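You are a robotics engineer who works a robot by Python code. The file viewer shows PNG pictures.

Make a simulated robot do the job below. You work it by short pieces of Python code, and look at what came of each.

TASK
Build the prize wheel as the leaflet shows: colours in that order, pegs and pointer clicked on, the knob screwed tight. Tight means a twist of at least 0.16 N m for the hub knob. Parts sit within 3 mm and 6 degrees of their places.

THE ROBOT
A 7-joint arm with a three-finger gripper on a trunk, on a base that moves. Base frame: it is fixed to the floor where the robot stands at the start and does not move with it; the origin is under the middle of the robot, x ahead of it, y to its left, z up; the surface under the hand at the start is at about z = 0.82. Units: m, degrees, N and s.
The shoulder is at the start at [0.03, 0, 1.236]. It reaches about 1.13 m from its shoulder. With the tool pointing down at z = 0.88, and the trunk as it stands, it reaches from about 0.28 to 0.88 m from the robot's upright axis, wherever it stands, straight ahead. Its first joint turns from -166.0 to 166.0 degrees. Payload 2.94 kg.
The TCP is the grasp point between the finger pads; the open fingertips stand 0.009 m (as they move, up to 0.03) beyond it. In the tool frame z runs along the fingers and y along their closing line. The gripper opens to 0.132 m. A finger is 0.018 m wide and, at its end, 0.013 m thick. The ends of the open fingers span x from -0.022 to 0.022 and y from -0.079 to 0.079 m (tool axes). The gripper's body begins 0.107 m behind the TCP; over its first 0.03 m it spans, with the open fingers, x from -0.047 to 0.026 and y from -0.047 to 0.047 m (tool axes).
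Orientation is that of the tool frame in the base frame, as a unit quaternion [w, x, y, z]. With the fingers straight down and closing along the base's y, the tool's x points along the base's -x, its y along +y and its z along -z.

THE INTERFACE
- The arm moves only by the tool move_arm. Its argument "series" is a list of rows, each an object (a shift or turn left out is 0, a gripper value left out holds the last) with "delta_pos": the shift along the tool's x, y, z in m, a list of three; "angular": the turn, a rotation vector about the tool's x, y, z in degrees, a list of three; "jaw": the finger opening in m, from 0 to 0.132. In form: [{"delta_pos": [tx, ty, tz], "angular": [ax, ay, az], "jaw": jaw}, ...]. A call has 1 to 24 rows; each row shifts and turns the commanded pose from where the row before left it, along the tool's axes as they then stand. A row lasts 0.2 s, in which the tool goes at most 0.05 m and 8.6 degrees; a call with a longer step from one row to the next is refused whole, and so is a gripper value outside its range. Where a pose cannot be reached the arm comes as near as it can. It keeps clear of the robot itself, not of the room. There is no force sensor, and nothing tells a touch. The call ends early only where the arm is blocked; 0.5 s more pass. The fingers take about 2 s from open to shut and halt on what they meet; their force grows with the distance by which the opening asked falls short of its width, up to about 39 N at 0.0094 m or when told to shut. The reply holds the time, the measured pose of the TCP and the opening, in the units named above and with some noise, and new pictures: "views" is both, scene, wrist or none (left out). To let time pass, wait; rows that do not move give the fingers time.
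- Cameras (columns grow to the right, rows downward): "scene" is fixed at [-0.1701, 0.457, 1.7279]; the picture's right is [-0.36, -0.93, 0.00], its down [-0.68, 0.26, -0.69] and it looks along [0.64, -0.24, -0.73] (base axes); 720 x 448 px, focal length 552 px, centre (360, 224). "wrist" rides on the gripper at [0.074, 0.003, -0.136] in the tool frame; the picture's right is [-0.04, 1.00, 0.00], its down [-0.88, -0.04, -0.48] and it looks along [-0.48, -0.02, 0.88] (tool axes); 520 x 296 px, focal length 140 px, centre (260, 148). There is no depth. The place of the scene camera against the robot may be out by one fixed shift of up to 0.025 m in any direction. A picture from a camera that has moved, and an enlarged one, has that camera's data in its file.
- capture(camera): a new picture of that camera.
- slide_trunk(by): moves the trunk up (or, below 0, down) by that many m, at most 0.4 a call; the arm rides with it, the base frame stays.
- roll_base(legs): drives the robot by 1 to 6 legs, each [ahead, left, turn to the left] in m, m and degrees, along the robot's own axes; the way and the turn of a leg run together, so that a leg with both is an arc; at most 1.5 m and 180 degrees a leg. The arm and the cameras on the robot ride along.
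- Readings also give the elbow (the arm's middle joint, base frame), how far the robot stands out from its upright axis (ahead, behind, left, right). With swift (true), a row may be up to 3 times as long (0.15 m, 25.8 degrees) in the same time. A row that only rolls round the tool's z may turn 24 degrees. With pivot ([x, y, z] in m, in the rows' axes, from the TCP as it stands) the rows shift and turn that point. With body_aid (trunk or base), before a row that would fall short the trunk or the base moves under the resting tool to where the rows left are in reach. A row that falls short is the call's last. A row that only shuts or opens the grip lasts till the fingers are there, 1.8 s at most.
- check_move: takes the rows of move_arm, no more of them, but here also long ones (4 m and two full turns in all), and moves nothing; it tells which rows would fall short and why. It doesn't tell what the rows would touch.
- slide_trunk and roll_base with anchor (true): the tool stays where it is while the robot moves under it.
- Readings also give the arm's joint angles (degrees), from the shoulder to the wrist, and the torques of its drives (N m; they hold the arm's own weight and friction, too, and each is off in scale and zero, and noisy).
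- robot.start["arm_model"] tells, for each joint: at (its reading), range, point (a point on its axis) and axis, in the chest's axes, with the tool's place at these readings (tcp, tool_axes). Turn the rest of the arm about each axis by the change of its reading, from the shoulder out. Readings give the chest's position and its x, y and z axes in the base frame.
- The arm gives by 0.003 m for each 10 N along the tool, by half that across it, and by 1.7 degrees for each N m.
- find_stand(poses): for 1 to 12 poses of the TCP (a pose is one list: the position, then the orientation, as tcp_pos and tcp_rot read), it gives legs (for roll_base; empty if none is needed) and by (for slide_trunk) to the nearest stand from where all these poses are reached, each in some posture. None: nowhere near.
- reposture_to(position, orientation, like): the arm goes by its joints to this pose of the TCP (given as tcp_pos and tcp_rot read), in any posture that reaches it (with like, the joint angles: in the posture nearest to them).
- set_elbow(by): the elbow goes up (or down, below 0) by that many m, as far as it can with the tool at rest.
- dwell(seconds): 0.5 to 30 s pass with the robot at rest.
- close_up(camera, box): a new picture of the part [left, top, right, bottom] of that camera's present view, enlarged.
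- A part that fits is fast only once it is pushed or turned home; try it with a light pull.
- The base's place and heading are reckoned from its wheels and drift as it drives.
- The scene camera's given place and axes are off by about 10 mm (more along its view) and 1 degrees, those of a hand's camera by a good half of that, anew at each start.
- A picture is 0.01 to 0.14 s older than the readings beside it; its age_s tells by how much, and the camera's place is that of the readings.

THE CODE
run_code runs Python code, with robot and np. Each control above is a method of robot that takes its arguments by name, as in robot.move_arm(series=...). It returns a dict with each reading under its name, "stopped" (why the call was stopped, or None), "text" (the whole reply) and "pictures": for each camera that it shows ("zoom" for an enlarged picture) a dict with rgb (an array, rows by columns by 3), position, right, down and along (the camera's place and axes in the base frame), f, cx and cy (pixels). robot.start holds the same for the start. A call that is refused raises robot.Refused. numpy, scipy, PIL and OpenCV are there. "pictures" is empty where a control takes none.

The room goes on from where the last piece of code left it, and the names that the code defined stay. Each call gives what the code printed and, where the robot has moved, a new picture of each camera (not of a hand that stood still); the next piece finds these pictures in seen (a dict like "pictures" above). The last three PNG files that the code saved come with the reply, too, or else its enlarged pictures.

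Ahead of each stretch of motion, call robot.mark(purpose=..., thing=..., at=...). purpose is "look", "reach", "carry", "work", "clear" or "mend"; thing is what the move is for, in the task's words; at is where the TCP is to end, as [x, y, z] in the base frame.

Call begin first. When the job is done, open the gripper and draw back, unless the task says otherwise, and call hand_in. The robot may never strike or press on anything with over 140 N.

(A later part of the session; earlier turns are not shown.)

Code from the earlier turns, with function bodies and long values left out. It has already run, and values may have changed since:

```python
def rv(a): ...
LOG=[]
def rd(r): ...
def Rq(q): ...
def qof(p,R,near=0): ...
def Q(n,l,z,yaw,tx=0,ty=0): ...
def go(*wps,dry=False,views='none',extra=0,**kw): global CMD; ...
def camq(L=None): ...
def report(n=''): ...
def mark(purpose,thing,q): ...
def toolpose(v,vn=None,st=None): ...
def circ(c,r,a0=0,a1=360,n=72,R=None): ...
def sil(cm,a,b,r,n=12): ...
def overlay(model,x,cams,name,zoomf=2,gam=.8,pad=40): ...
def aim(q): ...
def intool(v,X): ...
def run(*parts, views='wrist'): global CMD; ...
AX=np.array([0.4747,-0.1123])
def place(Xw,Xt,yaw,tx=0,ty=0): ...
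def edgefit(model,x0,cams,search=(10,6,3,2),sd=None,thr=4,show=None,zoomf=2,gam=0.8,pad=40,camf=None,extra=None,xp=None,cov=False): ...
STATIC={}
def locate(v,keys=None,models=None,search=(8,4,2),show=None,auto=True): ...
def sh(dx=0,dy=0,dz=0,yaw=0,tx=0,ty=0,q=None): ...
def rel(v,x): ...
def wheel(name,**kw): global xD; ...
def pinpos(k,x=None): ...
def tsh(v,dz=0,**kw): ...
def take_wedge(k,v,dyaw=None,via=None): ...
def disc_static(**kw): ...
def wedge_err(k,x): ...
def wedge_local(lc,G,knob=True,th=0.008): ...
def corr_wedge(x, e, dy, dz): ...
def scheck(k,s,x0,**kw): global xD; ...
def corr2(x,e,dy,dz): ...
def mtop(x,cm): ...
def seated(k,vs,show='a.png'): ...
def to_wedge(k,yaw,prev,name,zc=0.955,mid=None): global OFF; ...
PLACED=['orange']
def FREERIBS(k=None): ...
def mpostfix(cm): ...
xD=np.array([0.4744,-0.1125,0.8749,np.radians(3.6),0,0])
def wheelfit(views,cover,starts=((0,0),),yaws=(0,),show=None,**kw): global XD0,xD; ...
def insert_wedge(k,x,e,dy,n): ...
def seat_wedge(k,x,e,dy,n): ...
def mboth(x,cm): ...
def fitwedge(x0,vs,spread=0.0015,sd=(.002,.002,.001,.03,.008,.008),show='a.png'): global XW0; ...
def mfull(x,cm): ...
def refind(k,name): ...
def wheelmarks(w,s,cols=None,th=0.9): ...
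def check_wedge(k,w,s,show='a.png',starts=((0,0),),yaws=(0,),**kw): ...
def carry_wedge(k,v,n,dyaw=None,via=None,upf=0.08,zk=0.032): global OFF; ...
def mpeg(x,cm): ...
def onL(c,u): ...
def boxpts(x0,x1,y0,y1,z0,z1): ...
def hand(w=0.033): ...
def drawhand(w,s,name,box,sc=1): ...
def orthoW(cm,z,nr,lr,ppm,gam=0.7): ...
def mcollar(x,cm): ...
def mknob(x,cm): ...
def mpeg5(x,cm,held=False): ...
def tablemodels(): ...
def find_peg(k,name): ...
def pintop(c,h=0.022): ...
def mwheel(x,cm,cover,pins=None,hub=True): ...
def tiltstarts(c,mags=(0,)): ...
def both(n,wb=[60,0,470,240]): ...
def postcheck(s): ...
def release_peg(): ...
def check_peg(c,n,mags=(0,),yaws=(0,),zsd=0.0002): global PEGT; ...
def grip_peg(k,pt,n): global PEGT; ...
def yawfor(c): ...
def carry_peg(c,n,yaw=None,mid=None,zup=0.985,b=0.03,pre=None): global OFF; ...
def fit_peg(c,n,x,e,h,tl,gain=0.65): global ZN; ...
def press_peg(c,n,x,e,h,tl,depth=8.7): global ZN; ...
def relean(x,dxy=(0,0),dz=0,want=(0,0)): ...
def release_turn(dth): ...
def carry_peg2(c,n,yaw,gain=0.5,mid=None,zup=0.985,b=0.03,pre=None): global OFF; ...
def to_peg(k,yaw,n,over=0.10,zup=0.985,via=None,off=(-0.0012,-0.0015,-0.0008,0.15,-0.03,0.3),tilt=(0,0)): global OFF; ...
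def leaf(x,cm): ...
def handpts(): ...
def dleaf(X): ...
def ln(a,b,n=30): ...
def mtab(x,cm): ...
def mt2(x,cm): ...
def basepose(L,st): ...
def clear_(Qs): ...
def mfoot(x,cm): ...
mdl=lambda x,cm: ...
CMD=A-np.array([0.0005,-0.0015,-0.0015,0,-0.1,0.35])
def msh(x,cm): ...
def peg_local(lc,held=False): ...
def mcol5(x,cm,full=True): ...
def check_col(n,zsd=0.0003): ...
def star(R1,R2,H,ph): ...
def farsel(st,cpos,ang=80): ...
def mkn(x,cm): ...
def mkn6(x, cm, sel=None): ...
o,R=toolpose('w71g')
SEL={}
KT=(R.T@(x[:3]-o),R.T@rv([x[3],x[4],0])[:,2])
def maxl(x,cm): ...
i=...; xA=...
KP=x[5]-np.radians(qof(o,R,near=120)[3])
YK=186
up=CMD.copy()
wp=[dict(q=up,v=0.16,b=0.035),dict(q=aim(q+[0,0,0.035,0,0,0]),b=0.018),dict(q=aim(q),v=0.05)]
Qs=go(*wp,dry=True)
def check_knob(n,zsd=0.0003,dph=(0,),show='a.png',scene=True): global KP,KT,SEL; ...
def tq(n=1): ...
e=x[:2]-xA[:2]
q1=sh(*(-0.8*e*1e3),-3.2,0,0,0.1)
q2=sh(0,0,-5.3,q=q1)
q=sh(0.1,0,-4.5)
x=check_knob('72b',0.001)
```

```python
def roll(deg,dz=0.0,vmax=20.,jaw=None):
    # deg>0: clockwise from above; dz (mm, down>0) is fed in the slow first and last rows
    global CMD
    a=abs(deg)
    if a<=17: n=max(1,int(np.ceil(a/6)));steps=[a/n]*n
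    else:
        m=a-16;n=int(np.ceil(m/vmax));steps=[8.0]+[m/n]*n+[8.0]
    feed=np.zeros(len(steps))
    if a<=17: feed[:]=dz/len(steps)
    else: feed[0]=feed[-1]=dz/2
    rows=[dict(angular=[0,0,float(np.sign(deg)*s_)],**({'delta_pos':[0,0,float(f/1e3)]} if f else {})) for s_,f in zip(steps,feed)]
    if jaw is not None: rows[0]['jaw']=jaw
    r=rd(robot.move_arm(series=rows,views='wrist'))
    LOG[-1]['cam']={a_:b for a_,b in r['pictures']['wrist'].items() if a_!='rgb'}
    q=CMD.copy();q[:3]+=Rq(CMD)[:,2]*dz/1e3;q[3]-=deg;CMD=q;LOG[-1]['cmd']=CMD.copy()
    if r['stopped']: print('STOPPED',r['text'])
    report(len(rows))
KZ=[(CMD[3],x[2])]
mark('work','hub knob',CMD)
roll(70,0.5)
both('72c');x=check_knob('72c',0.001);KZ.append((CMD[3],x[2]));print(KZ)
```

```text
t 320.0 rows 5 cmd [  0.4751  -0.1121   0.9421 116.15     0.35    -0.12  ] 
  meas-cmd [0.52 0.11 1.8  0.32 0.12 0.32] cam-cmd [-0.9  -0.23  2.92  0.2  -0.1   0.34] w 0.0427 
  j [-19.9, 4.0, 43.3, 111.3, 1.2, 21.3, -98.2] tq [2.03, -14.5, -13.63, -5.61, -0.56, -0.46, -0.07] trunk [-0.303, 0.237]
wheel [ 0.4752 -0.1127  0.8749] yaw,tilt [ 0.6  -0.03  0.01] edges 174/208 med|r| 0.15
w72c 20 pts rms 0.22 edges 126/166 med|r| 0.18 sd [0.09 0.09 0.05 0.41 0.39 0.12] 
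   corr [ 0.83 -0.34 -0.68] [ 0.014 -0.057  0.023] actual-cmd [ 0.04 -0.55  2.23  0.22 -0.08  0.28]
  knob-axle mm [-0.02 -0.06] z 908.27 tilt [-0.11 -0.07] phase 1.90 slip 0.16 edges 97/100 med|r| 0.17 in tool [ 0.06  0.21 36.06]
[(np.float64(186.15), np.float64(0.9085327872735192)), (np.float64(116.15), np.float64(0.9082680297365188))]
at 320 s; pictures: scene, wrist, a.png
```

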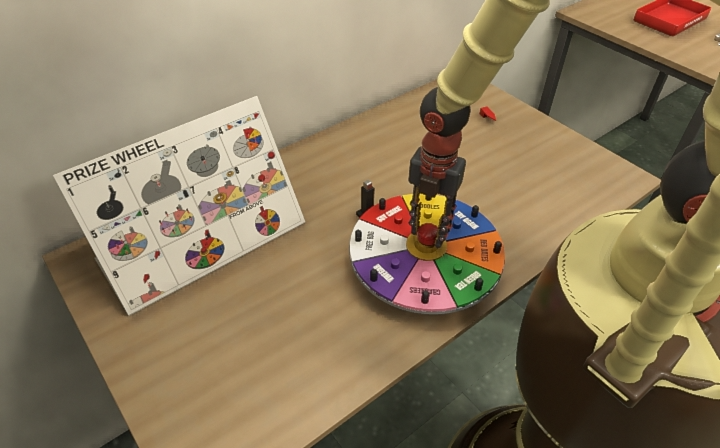

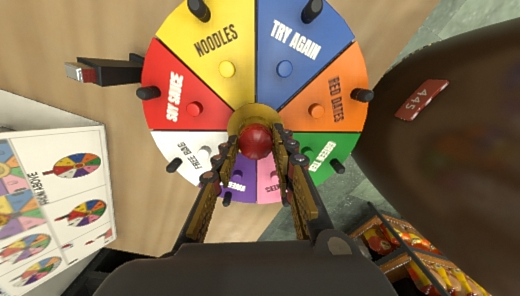

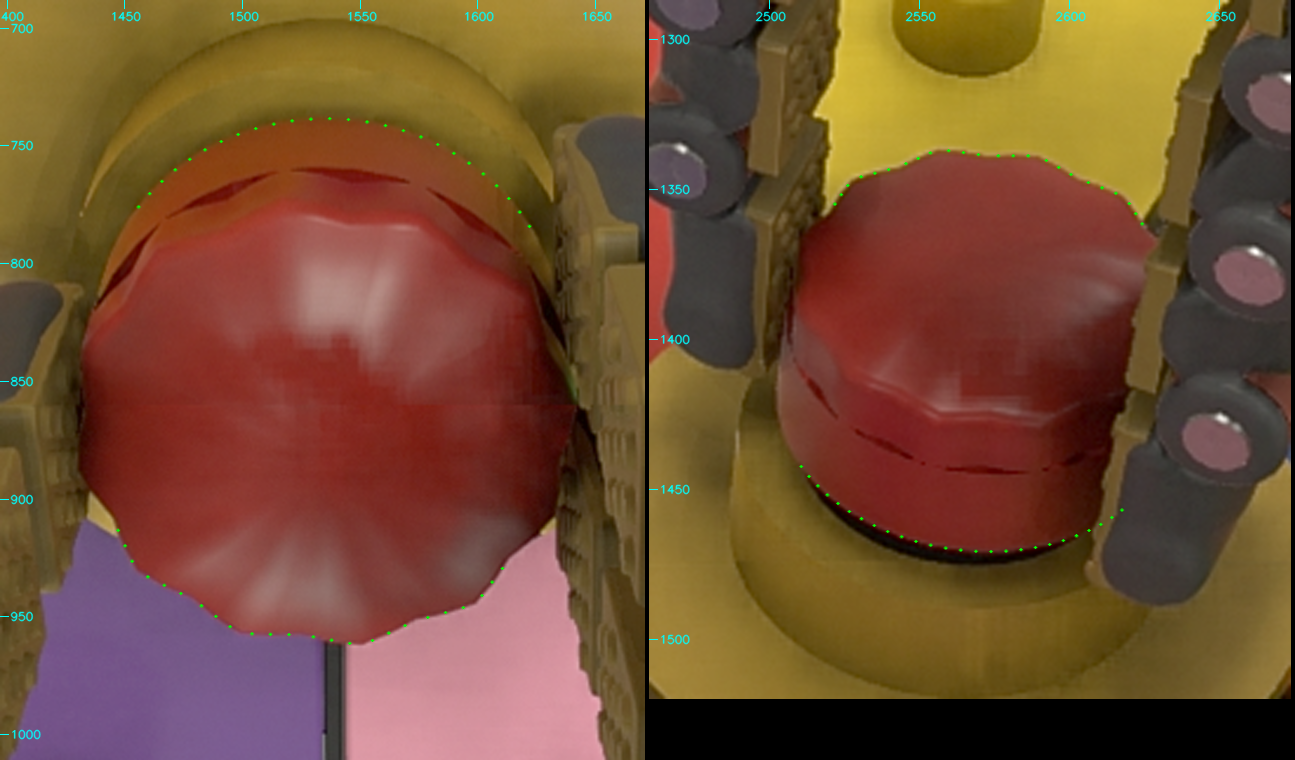

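```python
mark('work','hub knob',CMD)
roll(264,0.6)
both('72d');x=check_knob('72d',0.001);KZ.append((CMD[3],x[2]));print(KZ);print(tq(3))
```

```text
t 323.4 rows 15 cmd [   0.4751   -0.1121    0.9415 -147.85      0.35     -0.12  ] 
  meas-cmd [ 0.69 -1.32  1.7   0.02 -0.26  0.36] cam-cmd [ 0.66 -2.06  1.5   0.04 -0.33  0.31] w 0.0427 
  j [-20.1, 4.2, 43.2, 111.4, 0.7, 21.2, 166.8] tq [-0.04, -15.16, -14.71, -6.25, 0.0, -0.56, 0.12] trunk [-0.303, 0.237]
wheel [ 0.4752 -0.1127  0.8749] yaw,tilt [ 0.6  -0.03  0.01] edges 164/208 med|r| 0.14
w72d 16 pts rms 0.16 edges 122/166 med|r| 0.17 sd [0.09 0.09 0.05 0.42 0.43 0.13] 
   corr [-0.71  1.36  0.25] [ 0.077  0.012 -0.14 ] actual-cmd [-0.17 -0.36  1.71 -0.1  -0.25  0.32]
  knob-axle mm [ 0.09 -0.01] z 907.40 tilt [ 0.25 -0.09] phase 7.21 slip -0.20 edges 79/100 med|r| 0.18 in tool [ 0.06  0.26 35.8 ]
[(np.float64(186.15), np.float64(0.9085327872735192)), (np.float64(116.15), np.float64(0.9082680297365188)), (np.float64(-147.85), np.float64(0.9074032552302236))]
(array([ -0.0567, -15.8533, -14.47  ,  -6.3333,   0.0267,  -0.61  ,   0.09  ]), array([-20.0667,   4.2   ,  43.2   , 111.3667,   0.8   ,  21.2   , 166.7   ]))
at 324 s; pictures: scene, wrist, a.png
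```

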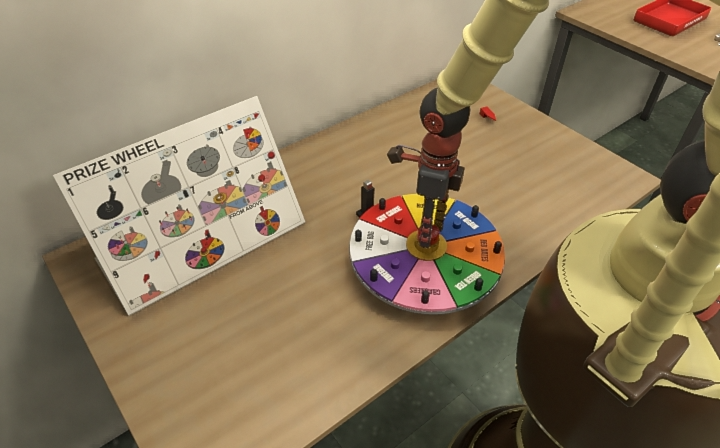

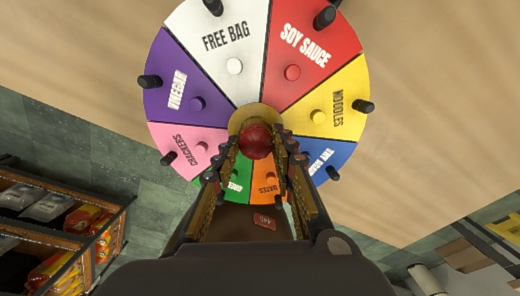

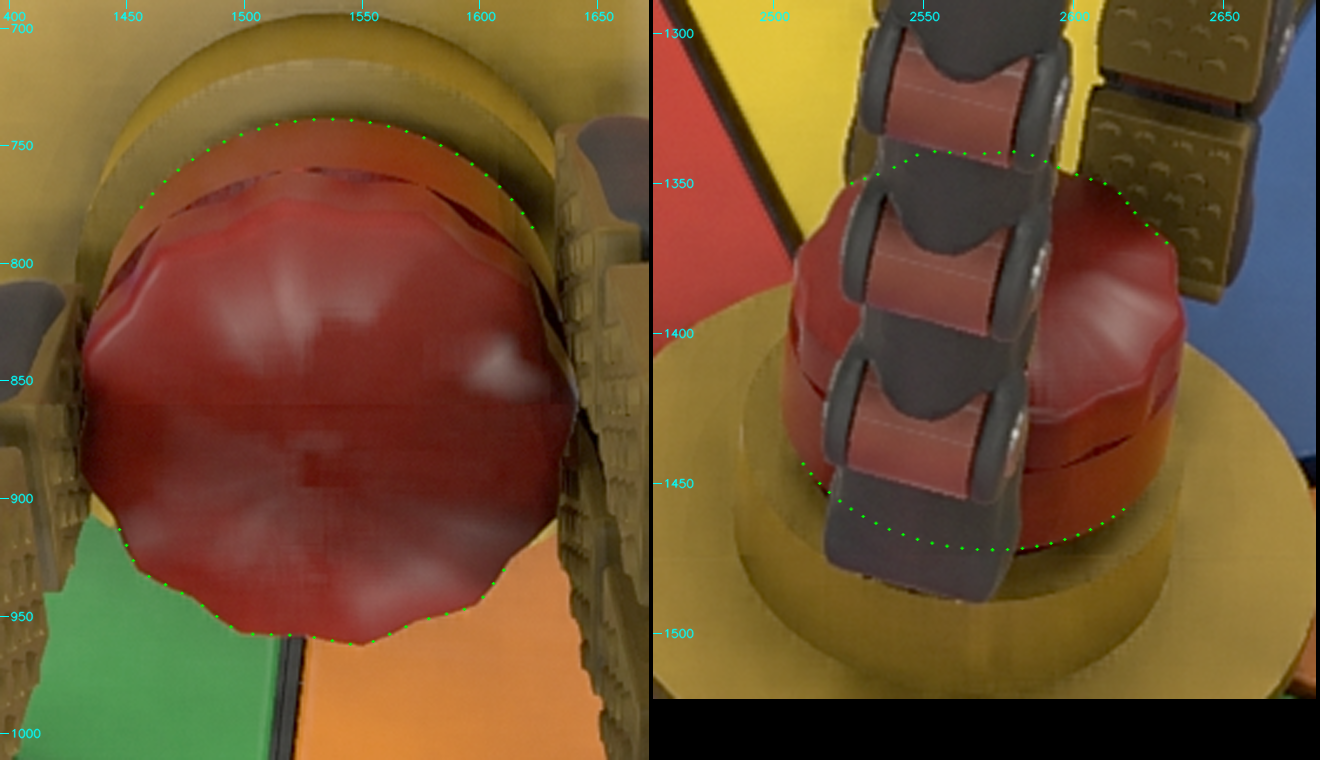

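```python
def regrip(deg,jaw,up=0.0,dxy=(0,0)):
    global CMD
    m=deg-16;n=int(np.ceil(m/23.5));R=Rq(CMD);d=R.T@np.array([dxy[0],dxy[1],up])/1e3
    rows=[dict(jaw=0.054),dict(angular=[0,0,-8.0],delta_pos=[float(a) for a in d])]+[dict(angular=[0,0,-m/n]) for _ in range(n)]+[dict(angular=[0,0,-8.0]),dict(jaw=jaw)]
    r=rd(robot.move_arm(series=rows,views='wrist'))
    LOG[-1]['cam']={a_:b for a_,b in r['pictures']['wrist'].items() if a_!='rgb'}
    CMD=sh(dxy[0],dxy[1],up,deg);LOG[-1]['cmd']=CMD.copy()
    if r['stopped']: print('STOPPED',r['text'])
    report(len(rows))
def resync(n,xprev):
    # after a new grip: the knob stays in the room, find it in the tool again
    global KT,KP,SEL
    w,s='w%s'%n,'s%s'%n
    wheelfit([s],PLACED);STATIC['disc']=lambda cm,x=xD.copy():mwheel(x,cm,PLACED)
    wheelmarks(w,s);A=locate(w,models=['disc'],auto=False,search=(5,3,2));o,R=toolpose(w);SEL={}
    x,i=edgefit(mkn6,xprev,[w,s],search=(5,3,2),sd=[.0005,.0005,.001,.005,.005,.1],zoomf=3,pad=50,gam=.7,show='a.png')
    KT=(R.T@(x[:3]-o),R.T@rv([x[3],x[4],0])[:,2]);KP=x[5]-np.radians(A[3])
    print('  knob-axle mm',((x[:2]-xA[:2])*1e3).round(2),'z %.2f'%(x[2]*1e3),'tilt',np.degrees(x[3:5]).round(2),'phase %.2f'%(np.degrees(x[5])%30),i,'in tool',(KT[0]*1e3).round(2));return x
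mark('work','hub knob',CMD)
regrip(334,0.0415,up=1.0,dxy=(0,0.3))
both('73');x=resync('73',x)
```

```text
t 330.2 rows 18 cmd [  0.4751  -0.1118   0.9425 186.15     0.35    -0.12  ] 
  meas-cmd [ 0.55 -0.42 -1.9  -0.13 -0.22  0.22] cam-cmd [-0.19 -2.52 -0.21  0.01 -0.22  0.43] w 0.0427 
  j [-20.2, 3.5, 44.5, 110.6, 0.5, 21.3, -166.8] tq [-1.27, -17.54, -15.42, -6.99, 0.18, -0.06, 0.04] trunk [-0.303, 0.237]
wheel [ 0.4752 -0.1127  0.8749] yaw,tilt [ 0.6  -0.03  0.01] edges 167/208 med|r| 0.13
w73 15 pts rms 0.19 edges 105/166 med|r| 0.15 sd [0.09 0.1  0.05 0.43 0.43 0.14] 
   corr [ 0.59  1.91 -0.82] [-0.086 -0.09  -0.204] actual-cmd [ 0.59 -0.55 -1.14 -0.19 -0.3   0.34]
  knob-axle mm [ 0.09 -0.03] z 907.33 tilt [ 0.12 -0.22] phase 7.52 edges 88/103 med|r| 0.28 in tool [-0.61  0.21 34.04]
at 330 s; pictures: scene, wrist, a.png
```

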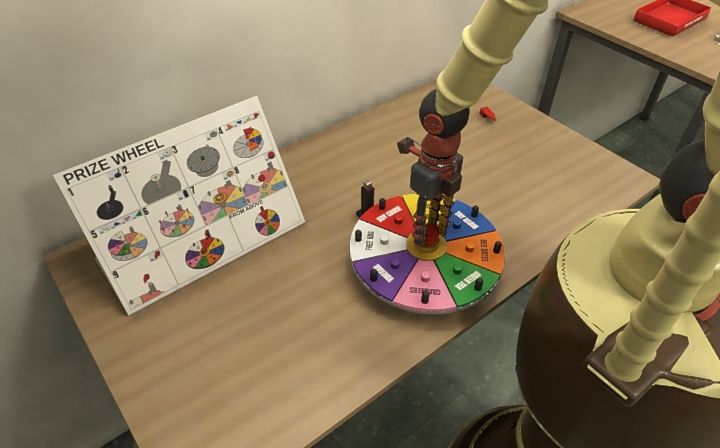

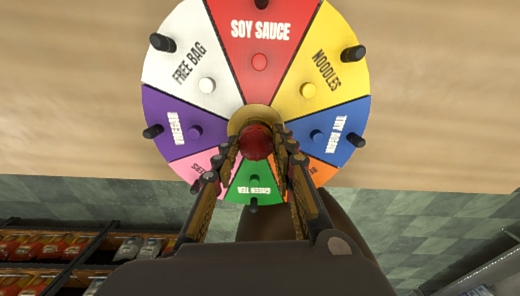

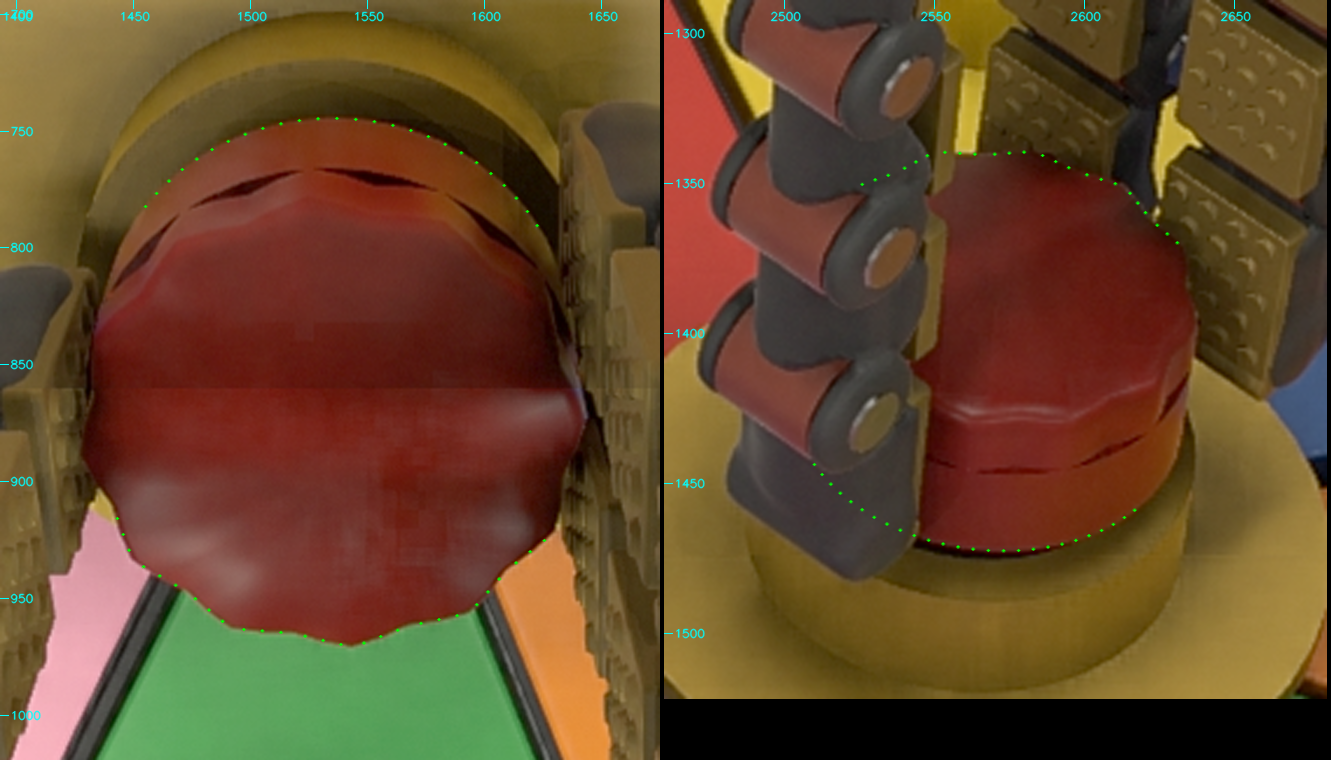

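```python
mark('work','hub knob',CMD)
roll(334,1.15,vmax=22)
both('73a');x=check_knob('73a',0.001,dph=(0,10,-10));print(tq(3))
```

```text
t 334.0 rows 17 cmd [   0.4751   -0.1118    0.9413 -147.85      0.35     -0.12  ] 
  meas-cmd [ 2.19 -0.22 -1.15 -0.13 -0.15  0.38] cam-cmd [ 1.55 -2.41 -0.66  0.07 -0.24  0.36] w 0.0427 
  j [-20.1, 4.7, 43.7, 111.0, 0.8, 20.6, 166.7] tq [0.01, -18.78, -16.41, -7.52, -0.02, -0.5, 0.04] trunk [-0.303, 0.237]
wheel [ 0.4752 -0.1127  0.8749] yaw,tilt [ 0.6  -0.03  0.01] edges 167/208 med|r| 0.14
w73a 15 pts rms 0.18 edges 125/166 med|r| 0.13 sd [0.09 0.09 0.05 0.4  0.44 0.13] 
   corr [-0.79  2.17 -0.35] [-0.029  0.049 -0.099] actual-cmd [ 0.58 -0.19 -0.93 -0.02 -0.26  0.4 ]
  knob-axle mm [0.1 0. ] z 906.29 tilt [ 0.25 -0.16] phase 5.81 slip 2.12 edges 82/106 med|r| 0.22 in tool [-0.77  0.27 34.13]
(array([  0.2967, -18.2967, -16.1433,  -7.0067,   0.0033,  -0.5733,  -0.05  ]), array([-20.1   ,   4.7667,  43.6333, 110.9333,   0.7333,  20.7333, 166.7667]))
at 335 s; pictures: scene, wrist, a.png
```

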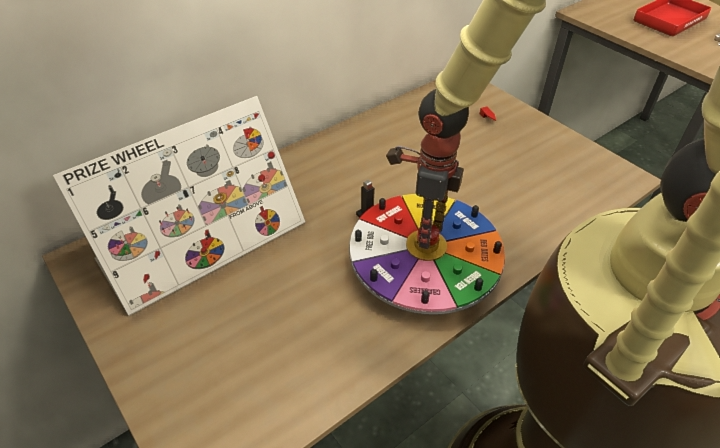

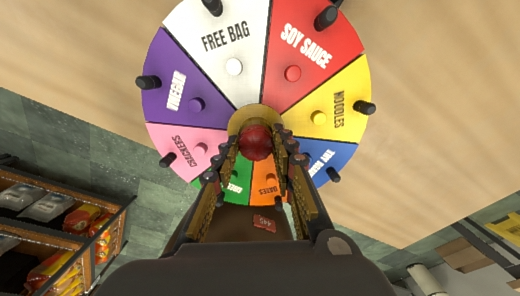

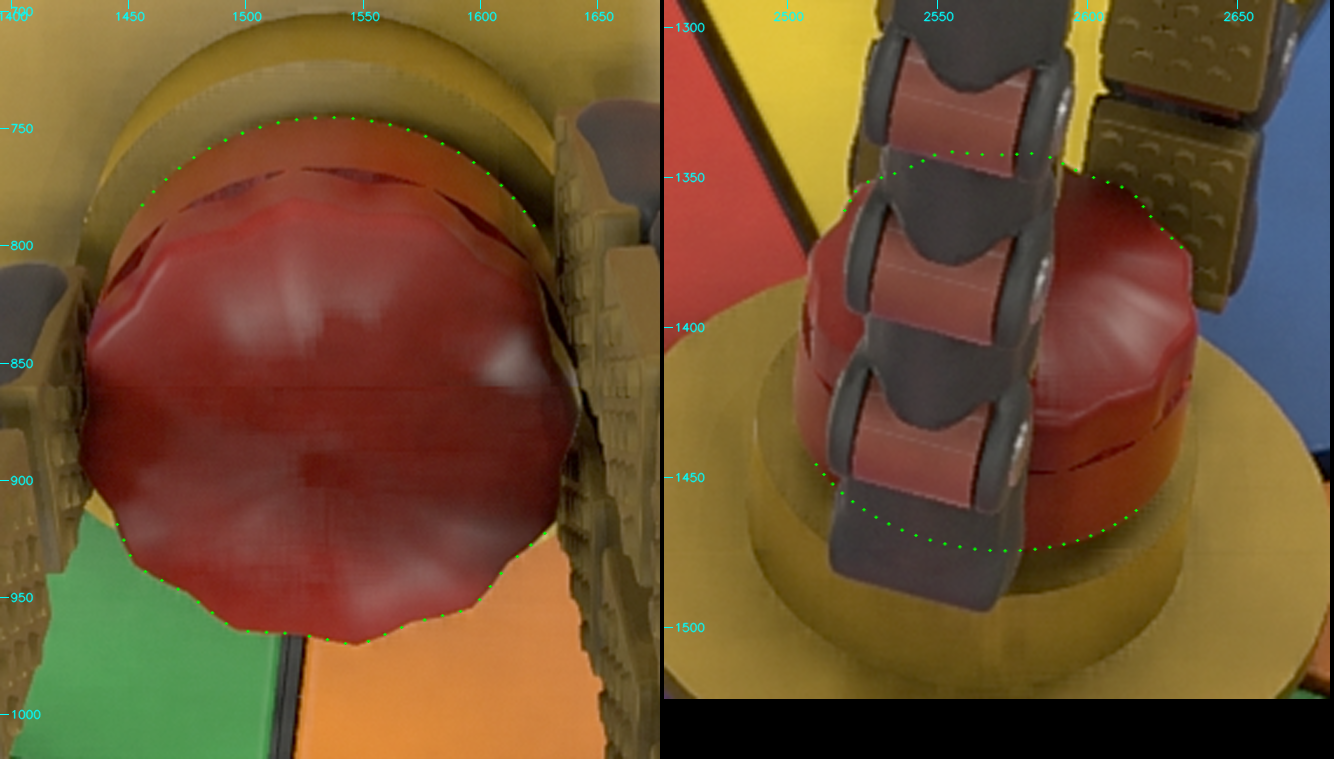

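```python
mark('work','hub knob',CMD)
regrip(334,0.0413,up=0.3,dxy=(-0.5,0))
both('74');x=resync('74',x)
mark('work','hub knob',CMD)
roll(334,1.15,vmax=22)
both('74a');x=check_knob('74a',0.001,dph=(0,10,-10));print(tq(3))
```

```text
t 339.9 rows 18 cmd [  0.4746  -0.1118   0.9416 186.15     0.35    -0.12  ] 
  meas-cmd [ 2.28 -0.19 -1.05 -0.02 -0.45  0.25] cam-cmd [-0.46 -2.81  0.39 -0.05 -0.47  0.29] w 0.0432 
  j [-20.3, 3.7, 44.9, 110.3, 0.0, 20.9, -166.4] tq [1.21, -18.06, -15.43, -5.14, -0.09, 0.05, -0.04] trunk [-0.303, 0.237]
wheel [ 0.4752 -0.1127  0.8749] yaw,tilt [ 0.6  -0.03  0.01] edges 161/208 med|r| 0.13
w74 15 pts rms 0.16 edges 106/166 med|r| 0.13 sd [0.09 0.1  0.05 0.43 0.43 0.14] 
   corr [ 1.15  2.52 -1.17] [-0.059 -0.03  -0.036] actual-cmd [ 0.75 -0.38 -0.81 -0.08 -0.53  0.26]
  knob-axle mm [ 0.11 -0.03] z 906.27 tilt [ 0.18 -0.24] phase 6.05 edges 89/103 med|r| 0.22 in tool [-0.29  0.29 34.57]
t 343.7 rows 17 cmd [   0.4746   -0.1117    0.9405 -147.85      0.35     -0.12  ] 
  meas-cmd [ 1.08 -0.65 -1.4  -0.49 -0.3   0.7 ] cam-cmd [ 0.27 -2.55 -1.53 -0.38 -0.4   0.5 ] w 0.0432 
  j [-20.1, 4.9, 43.8, 110.7, 0.6, 20.8, 167.4] tq [0.15, -17.34, -16.03, -6.54, 0.05, -0.21, -0.01] trunk [-0.303, 0.237]
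wheel [ 0.4752 -0.1127  0.8749] yaw,tilt [ 0.59 -0.03  0.01] edges 167/208 med|r| 0.12
w74a 15 pts rms 0.13 edges 129/166 med|r| 0.15 sd [0.09 0.09 0.05 0.4  0.43 0.13] 
   corr [0.9  2.21 0.34] [ 0.021  0.071 -0.161] actual-cmd [ 0.9  -0.11 -1.12 -0.54 -0.38  0.57]
  knob-axle mm [0.04 0.01] z 905.03 tilt [0.44 0.17] phase 1.53 slip -0.05 edges 75/100 med|r| 0.26 in tool [-0.59  0.4  34.35]
(array([  0.04  , -17.9   , -15.8933,  -6.86  ,  -0.0733,  -0.3167,  -0.03  ]), array([-20.1   ,   4.9   ,  43.8   , 110.7   ,   0.6667,  20.8   , 167.2333]))
at 345 s; pictures: scene, wrist, a.png
```

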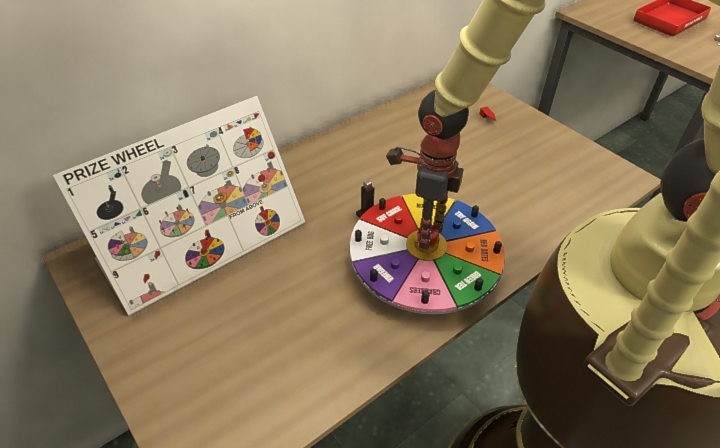

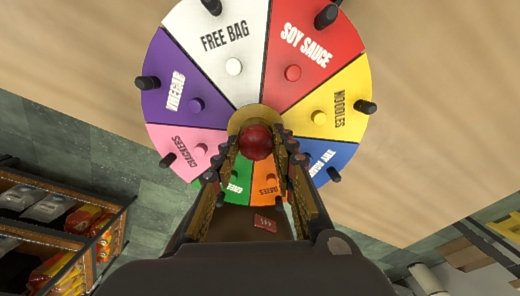

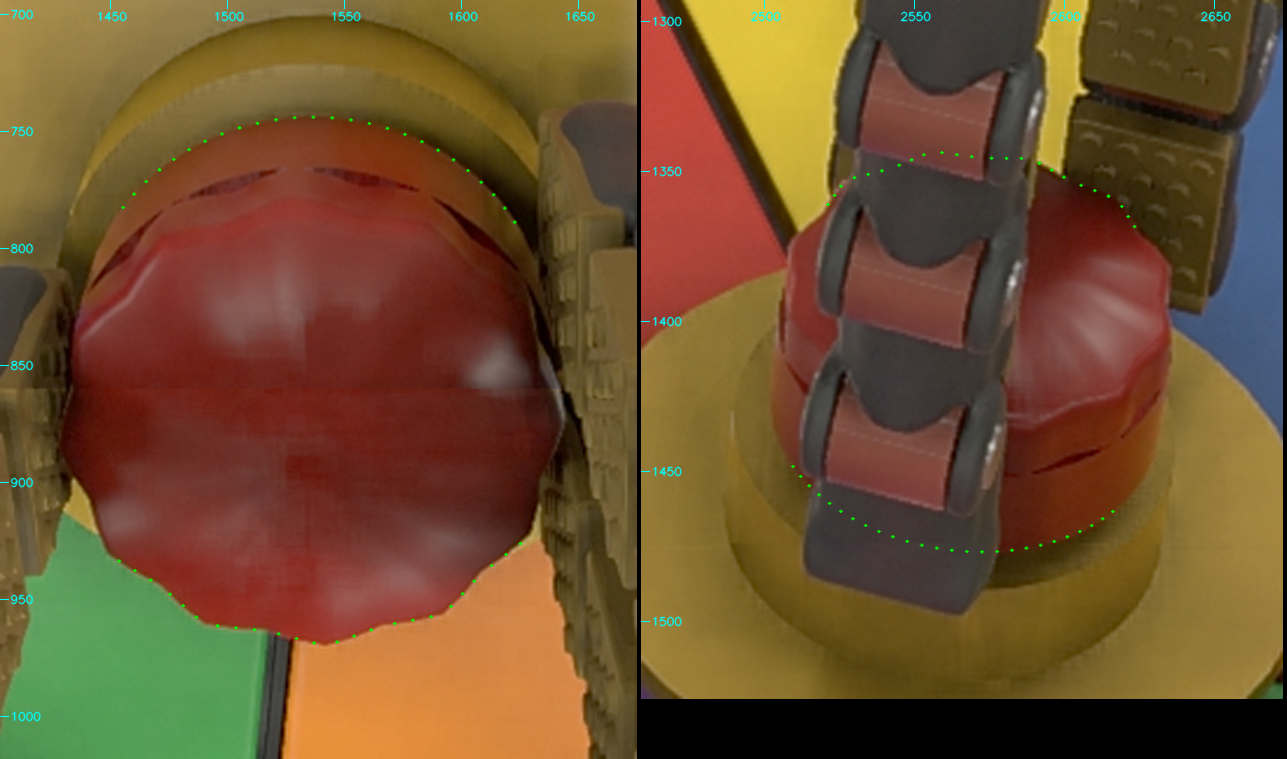

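```python
mark('work','hub knob',CMD)
regrip(334,0.0413,up=0.3,dxy=(-0.3,0))
both('75');x=resync('75',x)
def part(deg,n):
    global x
    x0=x.copy();mark('work','hub knob',CMD)
    roll(deg,deg/360*1.25,vmax=18)
    both(n);x=check_knob(n,0.001,dph=(0,10,-10));T=tq(3)[0]
    turned=(np.degrees(x0[5]-x[5])-deg+15)%30-15
    print('   lag mod 30: %.1f'%-turned,'sank %.2f of %.2f'%((x0[2]-x[2])*1e3,deg/360*1.25),'J7 torque %.2f'%T[6])
    return abs(turned)<2.5 and abs(T[6]-0.03)<0.11
for k,d in enumerate((110,112,112)):
    if not part(d,'75'+'abc'[k]): break
```

```text
t 349.7 rows 18 cmd [  0.4743  -0.1117   0.9408 186.15     0.35    -0.12  ] 
  meas-cmd [ 1.13 -0.78  0.6  -0.38 -0.43  0.47] cam-cmd [-0.41 -1.13 -1.91 -0.41 -0.38  0.34] w 0.0428 
  j [-20.3, 3.9, 44.8, 110.4, 0.3, 20.9, -166.3] tq [-0.8, -17.32, -16.11, -6.97, 0.11, 0.0, 0.08] trunk [-0.303, 0.237]
wheel [ 0.4752 -0.1127  0.8749] yaw,tilt [ 0.59 -0.03  0.01] edges 162/208 med|r| 0.13
w75 15 pts rms 0.22 edges 105/166 med|r| 0.16 sd [0.09 0.1  0.05 0.43 0.43 0.14] 
   corr [1.11 0.59 1.36] [-0.029  0.065 -0.077] actual-cmd [ 0.54 -0.5  -0.46 -0.49 -0.4   0.4 ]
  knob-axle mm [0.05 0.01] z 905.07 tilt [0.32 0.02] phase 1.97 edges 80/100 med|r| 0.25 in tool [ 0.25  0.27 35.27]
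t 351.7 rows 8 cmd [ 0.4743 -0.1117  0.9404 76.15    0.35   -0.12  ] 
  meas-cmd [ 1.63 -0.53 -1.72 -0.55 -0.19  0.07] cam-cmd [ 1.09 -1.25 -0.44 -0.43 -0.18  0.2 ] w 0.0428 
  j [-20.1, 4.1, 44.4, 110.9, 0.7, 20.3, -56.7] tq [0.63, -17.76, -14.72, -3.45, -0.13, 0.61, -0.04] trunk [-0.303, 0.237]
wheel [ 0.4752 -0.1127  0.8749] yaw,tilt [ 0.6  -0.03  0.01] edges 167/208 med|r| 0.15
w75a 16 pts rms 0.18 edges 128/166 med|r| 0.17 sd [0.09 0.09 0.05 0.44 0.39 0.13] 
   corr [-0.45  0.33 -0.18] [ 0.001 -0.055  0.083] actual-cmd [ 0.66 -0.9  -0.6  -0.35 -0.18  0.15]
  knob-axle mm [-0.07 -0.1 ] z 904.72 tilt [-0.22 -0.24] phase 11.04 slip -1.07 edges 74/103 med|r| 0.20 in tool [ 0.12  0.1  35.1 ]
   lag mod 30: -0.9 sank 0.35 of 0.38 J7 torque -0.00
t 354.6 rows 8 cmd [  0.4743  -0.1117   0.94   -35.85     0.35    -0.12  ] 
  meas-cmd [ 0.76 -1.61 -1.03 -0.45 -0.35  0.12] cam-cmd [ 1.45 -1.92 -1.21 -0.51 -0.22 -0.  ] w 0.0428 
  j [-20.3, 4.4, 44.0, 111.2, 0.3, 20.0, 55.8] tq [-1.22, -17.48, -15.13, -5.7, -0.06, 0.14, 0.08] trunk [-0.303, 0.237]
wheel [ 0.4752 -0.1127  0.8749] yaw,tilt [ 0.59 -0.03  0.01] edges 168/208 med|r| 0.12
w75b 16 pts rms 0.14 edges 112/166 med|r| 0.24 sd [0.1  0.09 0.04 0.41 0.45 0.14] 
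   corr [-1.94  1.56  0.44] [-0.004  0.102  0.077] actual-cmd [-0.67 -0.29 -0.87 -0.43 -0.22  0.1 ]
  knob-axle mm [-1.21  0.86] z 905.82 tilt [-0.    0.43] phase 24.13 slip 4.10 edges 77/100 med|r| 0.34 in tool [ 0.14  0.25 33.34]
   lag mod 30: 5.1 sank -1.10 of 0.39 J7 torque 0.05
at 356 s; pictures: scene, wrist, a.png
```

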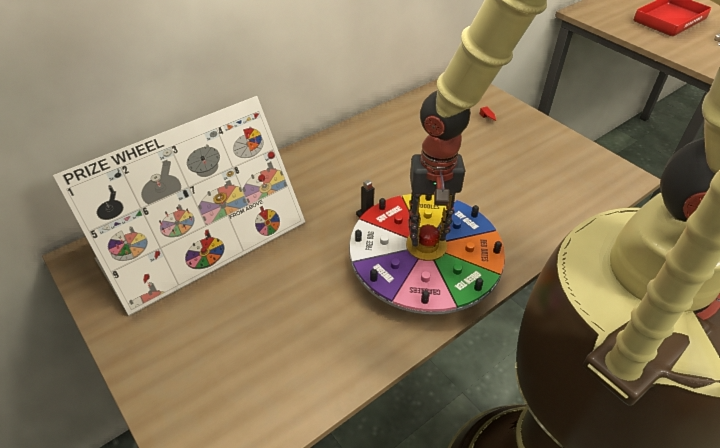

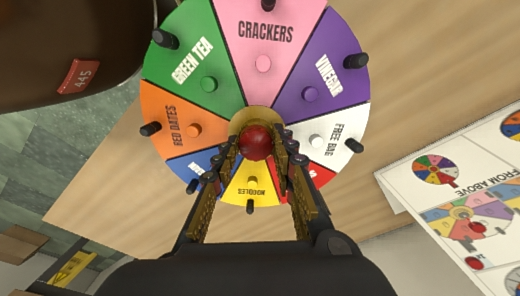

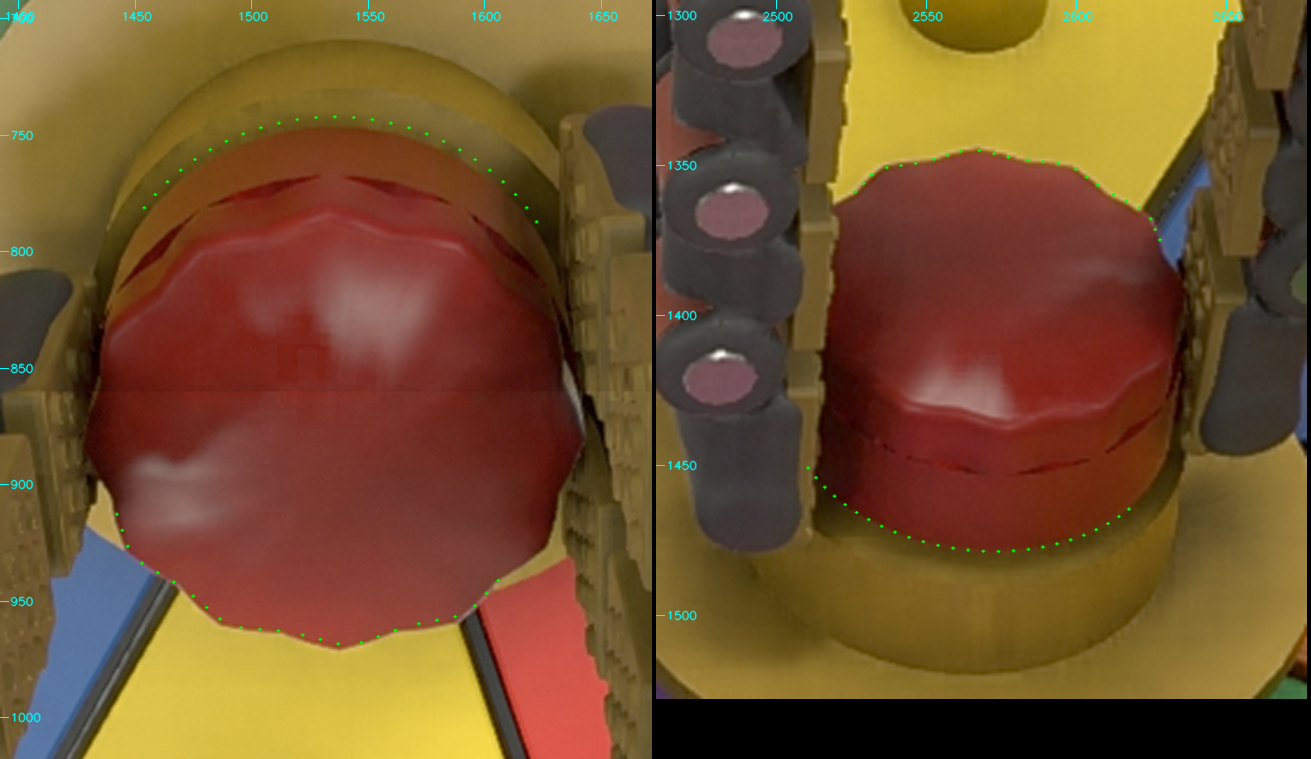

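```python
def knob_on_axle(n,z0,views=None,show='a.png'):
    global SEL
    vs=views or ['s%s'%n,'w%s'%n];best=None
    for ph in range(0,30,6):
        SEL={}
        x,i=edgefit(mkn6,[xA[0]+0.00003,xA[1]-0.00003,z0,0,0,np.radians(ph)],vs,search=(4,3,2),sd=[.00005,.00005,.001,.002,.002,.2])
        k=int(i.split()[1].split('/')[0])-float(i.split()[-1])*20
        if best is None or k>best[0]: best=(k,x,i,dict(SEL))
    _,x,i,SEL=best
    if show: overlay(mkn6,x,vs,show,3,.7,50)
    print(n,'z %.2f'%(x[2]*1e3),'phase %.2f'%(np.degrees(x[5])%30),i);return x
for n,z in (('72b',.9085),('72c',.9083),('72d',.9074),('73a',.9063),('74a',.905),('75',.905),('75a',.9047)): knob_on_axle(n,z,show=None)
x=knob_on_axle('75b',0.9044)
```

```text
72b z 908.51 phase 11.06 edges 89/106 med|r| 0.26
72c z 908.27 phase 2.47 edges 100/103 med|r| 0.23
72d z 907.39 phase 7.95 edges 85/106 med|r| 0.32
73a z 906.23 phase 5.86 edges 81/103 med|r| 0.26
74a z 905.05 phase 1.73 edges 79/103 med|r| 0.29
75 z 905.09 phase 2.17 edges 87/106 med|r| 0.25
75a z 904.72 phase 12.86 edges 78/106 med|r| 0.26
75b z 904.29 phase 21.30 edges 101/103 med|r| 0.15
at 356 s; pictures: a.png
```

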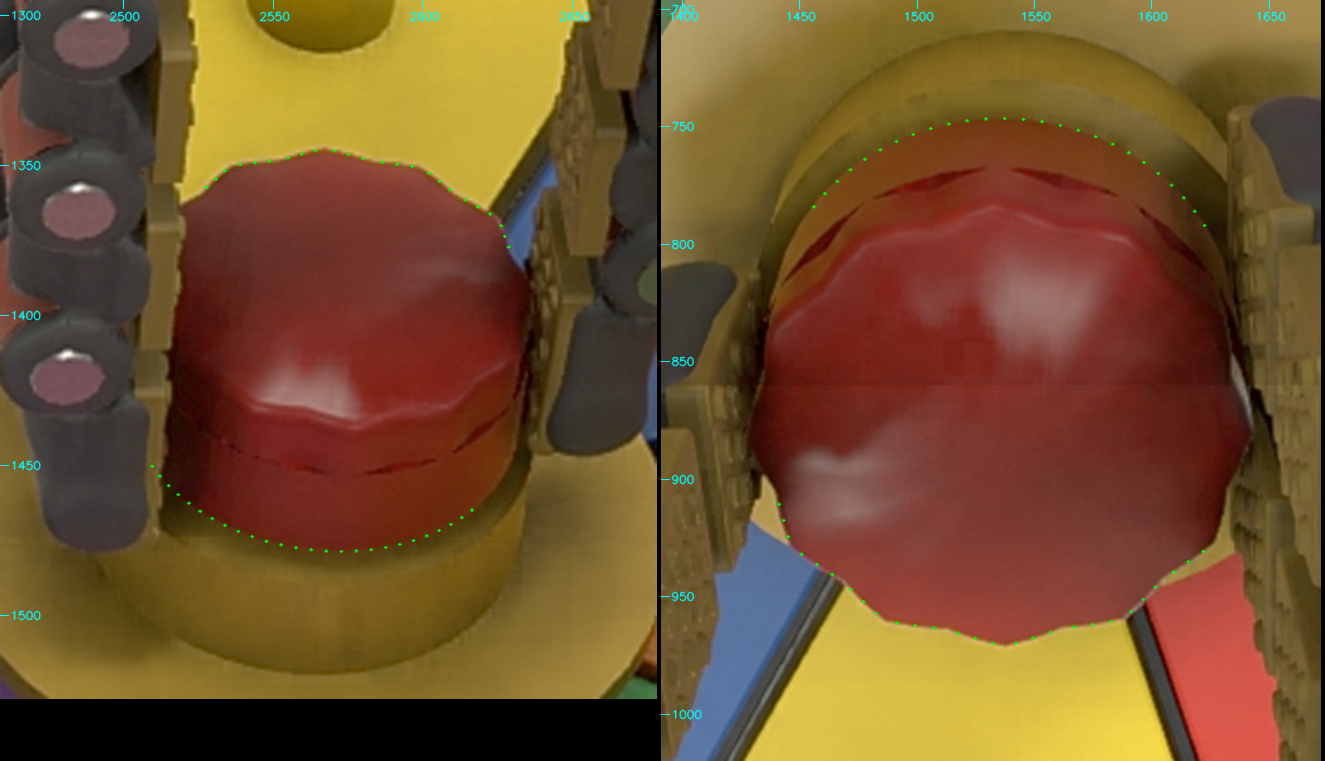

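```python
def part(deg,n,nt=3,vmax=18):
    global x
    x0=x.copy();y0=camq()[3];mark('work','hub knob',CMD)
    roll(deg,deg/360*1.25,vmax=vmax);dy=y0-camq()[3]
    both(n);w,s='w'+n,'s'+n
    wheelfit([s],PLACED);STATIC['disc']=lambda cm,x=xD.copy():mwheel(x,cm,PLACED);wheelmarks(w,s);locate(w,models=['disc'],auto=False,search=(5,3,2))
    x=knob_on_axle(n,x0[2]-deg/360*0.00125);T=tq(nt)[0]
    lag=(dy-np.degrees(x0[5]-x[5])+15)%30-15
    print('   hand turned %.1f, lag mod 30: %.1f'%(dy,lag),'sank %.2f of %.2f'%((x0[2]-x[2])*1e3,deg/360*1.25),'J7 torque %.2f'%T[6])
    return abs(lag)<2.5 and abs(T[6]-0.03)<0.11
print(part(112,'75c'))
```

```text
t 357.5 rows 8 cmd [   0.4743   -0.1117    0.9396 -147.85      0.35     -0.12  ] 
  meas-cmd [ 1.13 -0.79 -1.74 -0.49 -0.14  0.26] cam-cmd [ 0.71 -1.97 -0.49 -0.44 -0.14  0.28] w 0.0428 
  j [-20.2, 4.6, 44.1, 110.9, 0.8, 20.3, 167.2] tq [-0.61, -16.39, -13.71, -3.87, 0.14, 0.81, 0.08] trunk [-0.303, 0.237]
wheel [ 0.4752 -0.1127  0.8749] yaw,tilt [ 0.59 -0.03  0.  ] edges 166/208 med|r| 0.13
w75c 15 pts rms 0.13 edges 130/166 med|r| 0.15 sd [0.09 0.09 0.05 0.4  0.43 0.12] 
   corr [ 0.94  1.95 -0.56] [-0.05  -0.022 -0.13 ] actual-cmd [ 1.61  0.01 -1.04 -0.57 -0.19  0.26]
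75c z 903.87 phase 28.73 edges 80/106 med|r| 0.23
   hand turned 111.9, lag mod 30: -0.6 sank 0.42 of 0.39 J7 torque 0.06
True
at 359 s; pictures: scene, wrist, a.png
```

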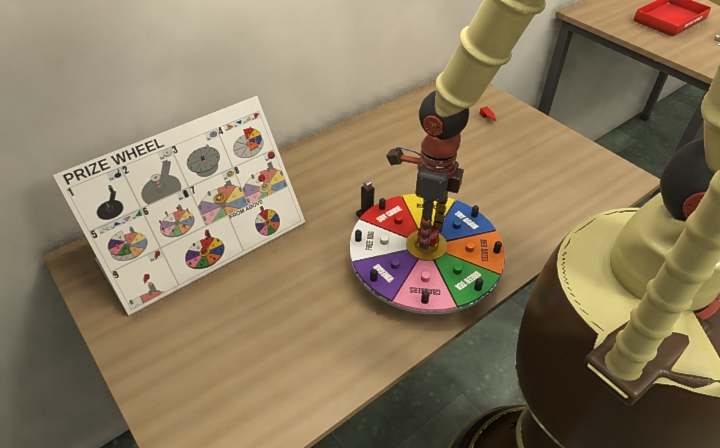

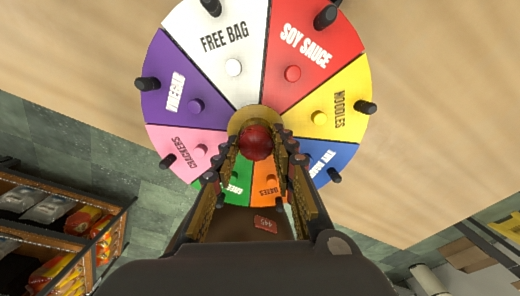

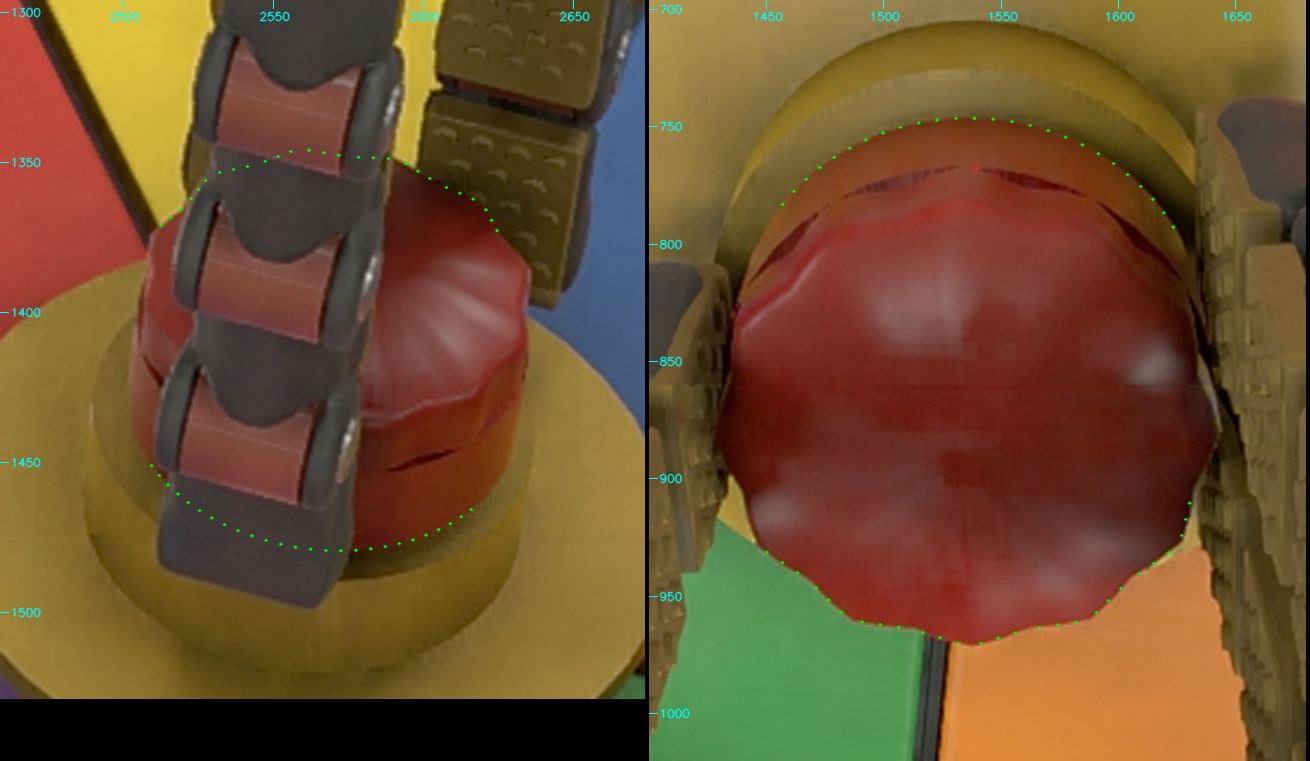

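```python
mark('work','hub knob',CMD)
regrip(243,0.0408,up=0.3,dxy=(-0.3,0))
both('76');wheelfit(['s76'],PLACED);wheelmarks('w76','s76');locate('w76',models=['disc'],auto=False,search=(5,3,2));x=knob_on_axle('76',x[2]);print(intool('w76',x[:3])*1e3)
T0=tq(6)[0];print('J7 at rest',T0[6])
print(part(95,'76a',nt=5))
```

```text
t 362.7 rows 14 cmd [ 0.474  -0.1117  0.9399 95.15    0.35   -0.12  ] 
  meas-cmd [ 2.22 -0.62 -1.34 -0.29  0.15  0.23] cam-cmd [ 0.76 -0.23 -0.98 -0.3  -0.    0.18] w 0.0434 
  j [-20.1, 3.9, 44.7, 110.7, 1.0, 20.2, -76.2] tq [-0.96, -17.56, -13.67, -3.91, 0.03, 0.85, 0.14] trunk [-0.303, 0.237]
wheel [ 0.4752 -0.1127  0.8749] yaw,tilt [ 0.59 -0.03  0.01] edges 167/208 med|r| 0.13
w76 16 pts rms 0.19 edges 106/166 med|r| 0.19 sd [0.09 0.09 0.05 0.45 0.41 0.13] 
   corr [-0.14 -0.49  0.32] [-0.003 -0.032 -0.062] actual-cmd [ 0.78 -0.73 -0.66 -0.36 -0.01  0.15]
76 z 903.93 phase 29.60 edges 88/106 med|r| 0.19
[ 0.3316 -0.1167 35.3425]
J7 at rest 0.06333333333333334
t 367.0 rows 7 cmd [ 0.474  -0.1117  0.9396  0.15    0.35   -0.12  ] 
  meas-cmd [ 2.07 -2.37 -1.81 -0.09 -0.33  0.23] cam-cmd [ 2.21 -1.28 -0.63  0.05 -0.23  0.21] w 0.0434 
  j [-20.2, 4.4, 44.3, 110.8, 0.4, 20.4, 19.2] tq [-0.96, -17.67, -14.35, -5.0, 0.57, 0.44, 0.12] trunk [-0.303, 0.237]
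wheel [ 0.4752 -0.1127  0.8749] yaw,tilt [ 0.59 -0.03  0.01] edges 166/208 med|r| 0.13
w76a 17 pts rms 0.16 edges 112/166 med|r| 0.25 sd [0.09 0.1  0.04 0.42 0.42 0.13] 
   corr [-1.41  0.51 -0.15] [-0.018  0.013 -0.104] actual-cmd [ 0.77 -0.95 -0.8  -0.05 -0.25  0.22]
76a z 903.49 phase 27.19 edges 84/103 med|r| 0.28
   hand turned 94.6, lag mod 30: 2.2 sank 0.44 of 0.33 J7 torque 0.13
True
at 369 s; pictures: scene, wrist, a.png
```

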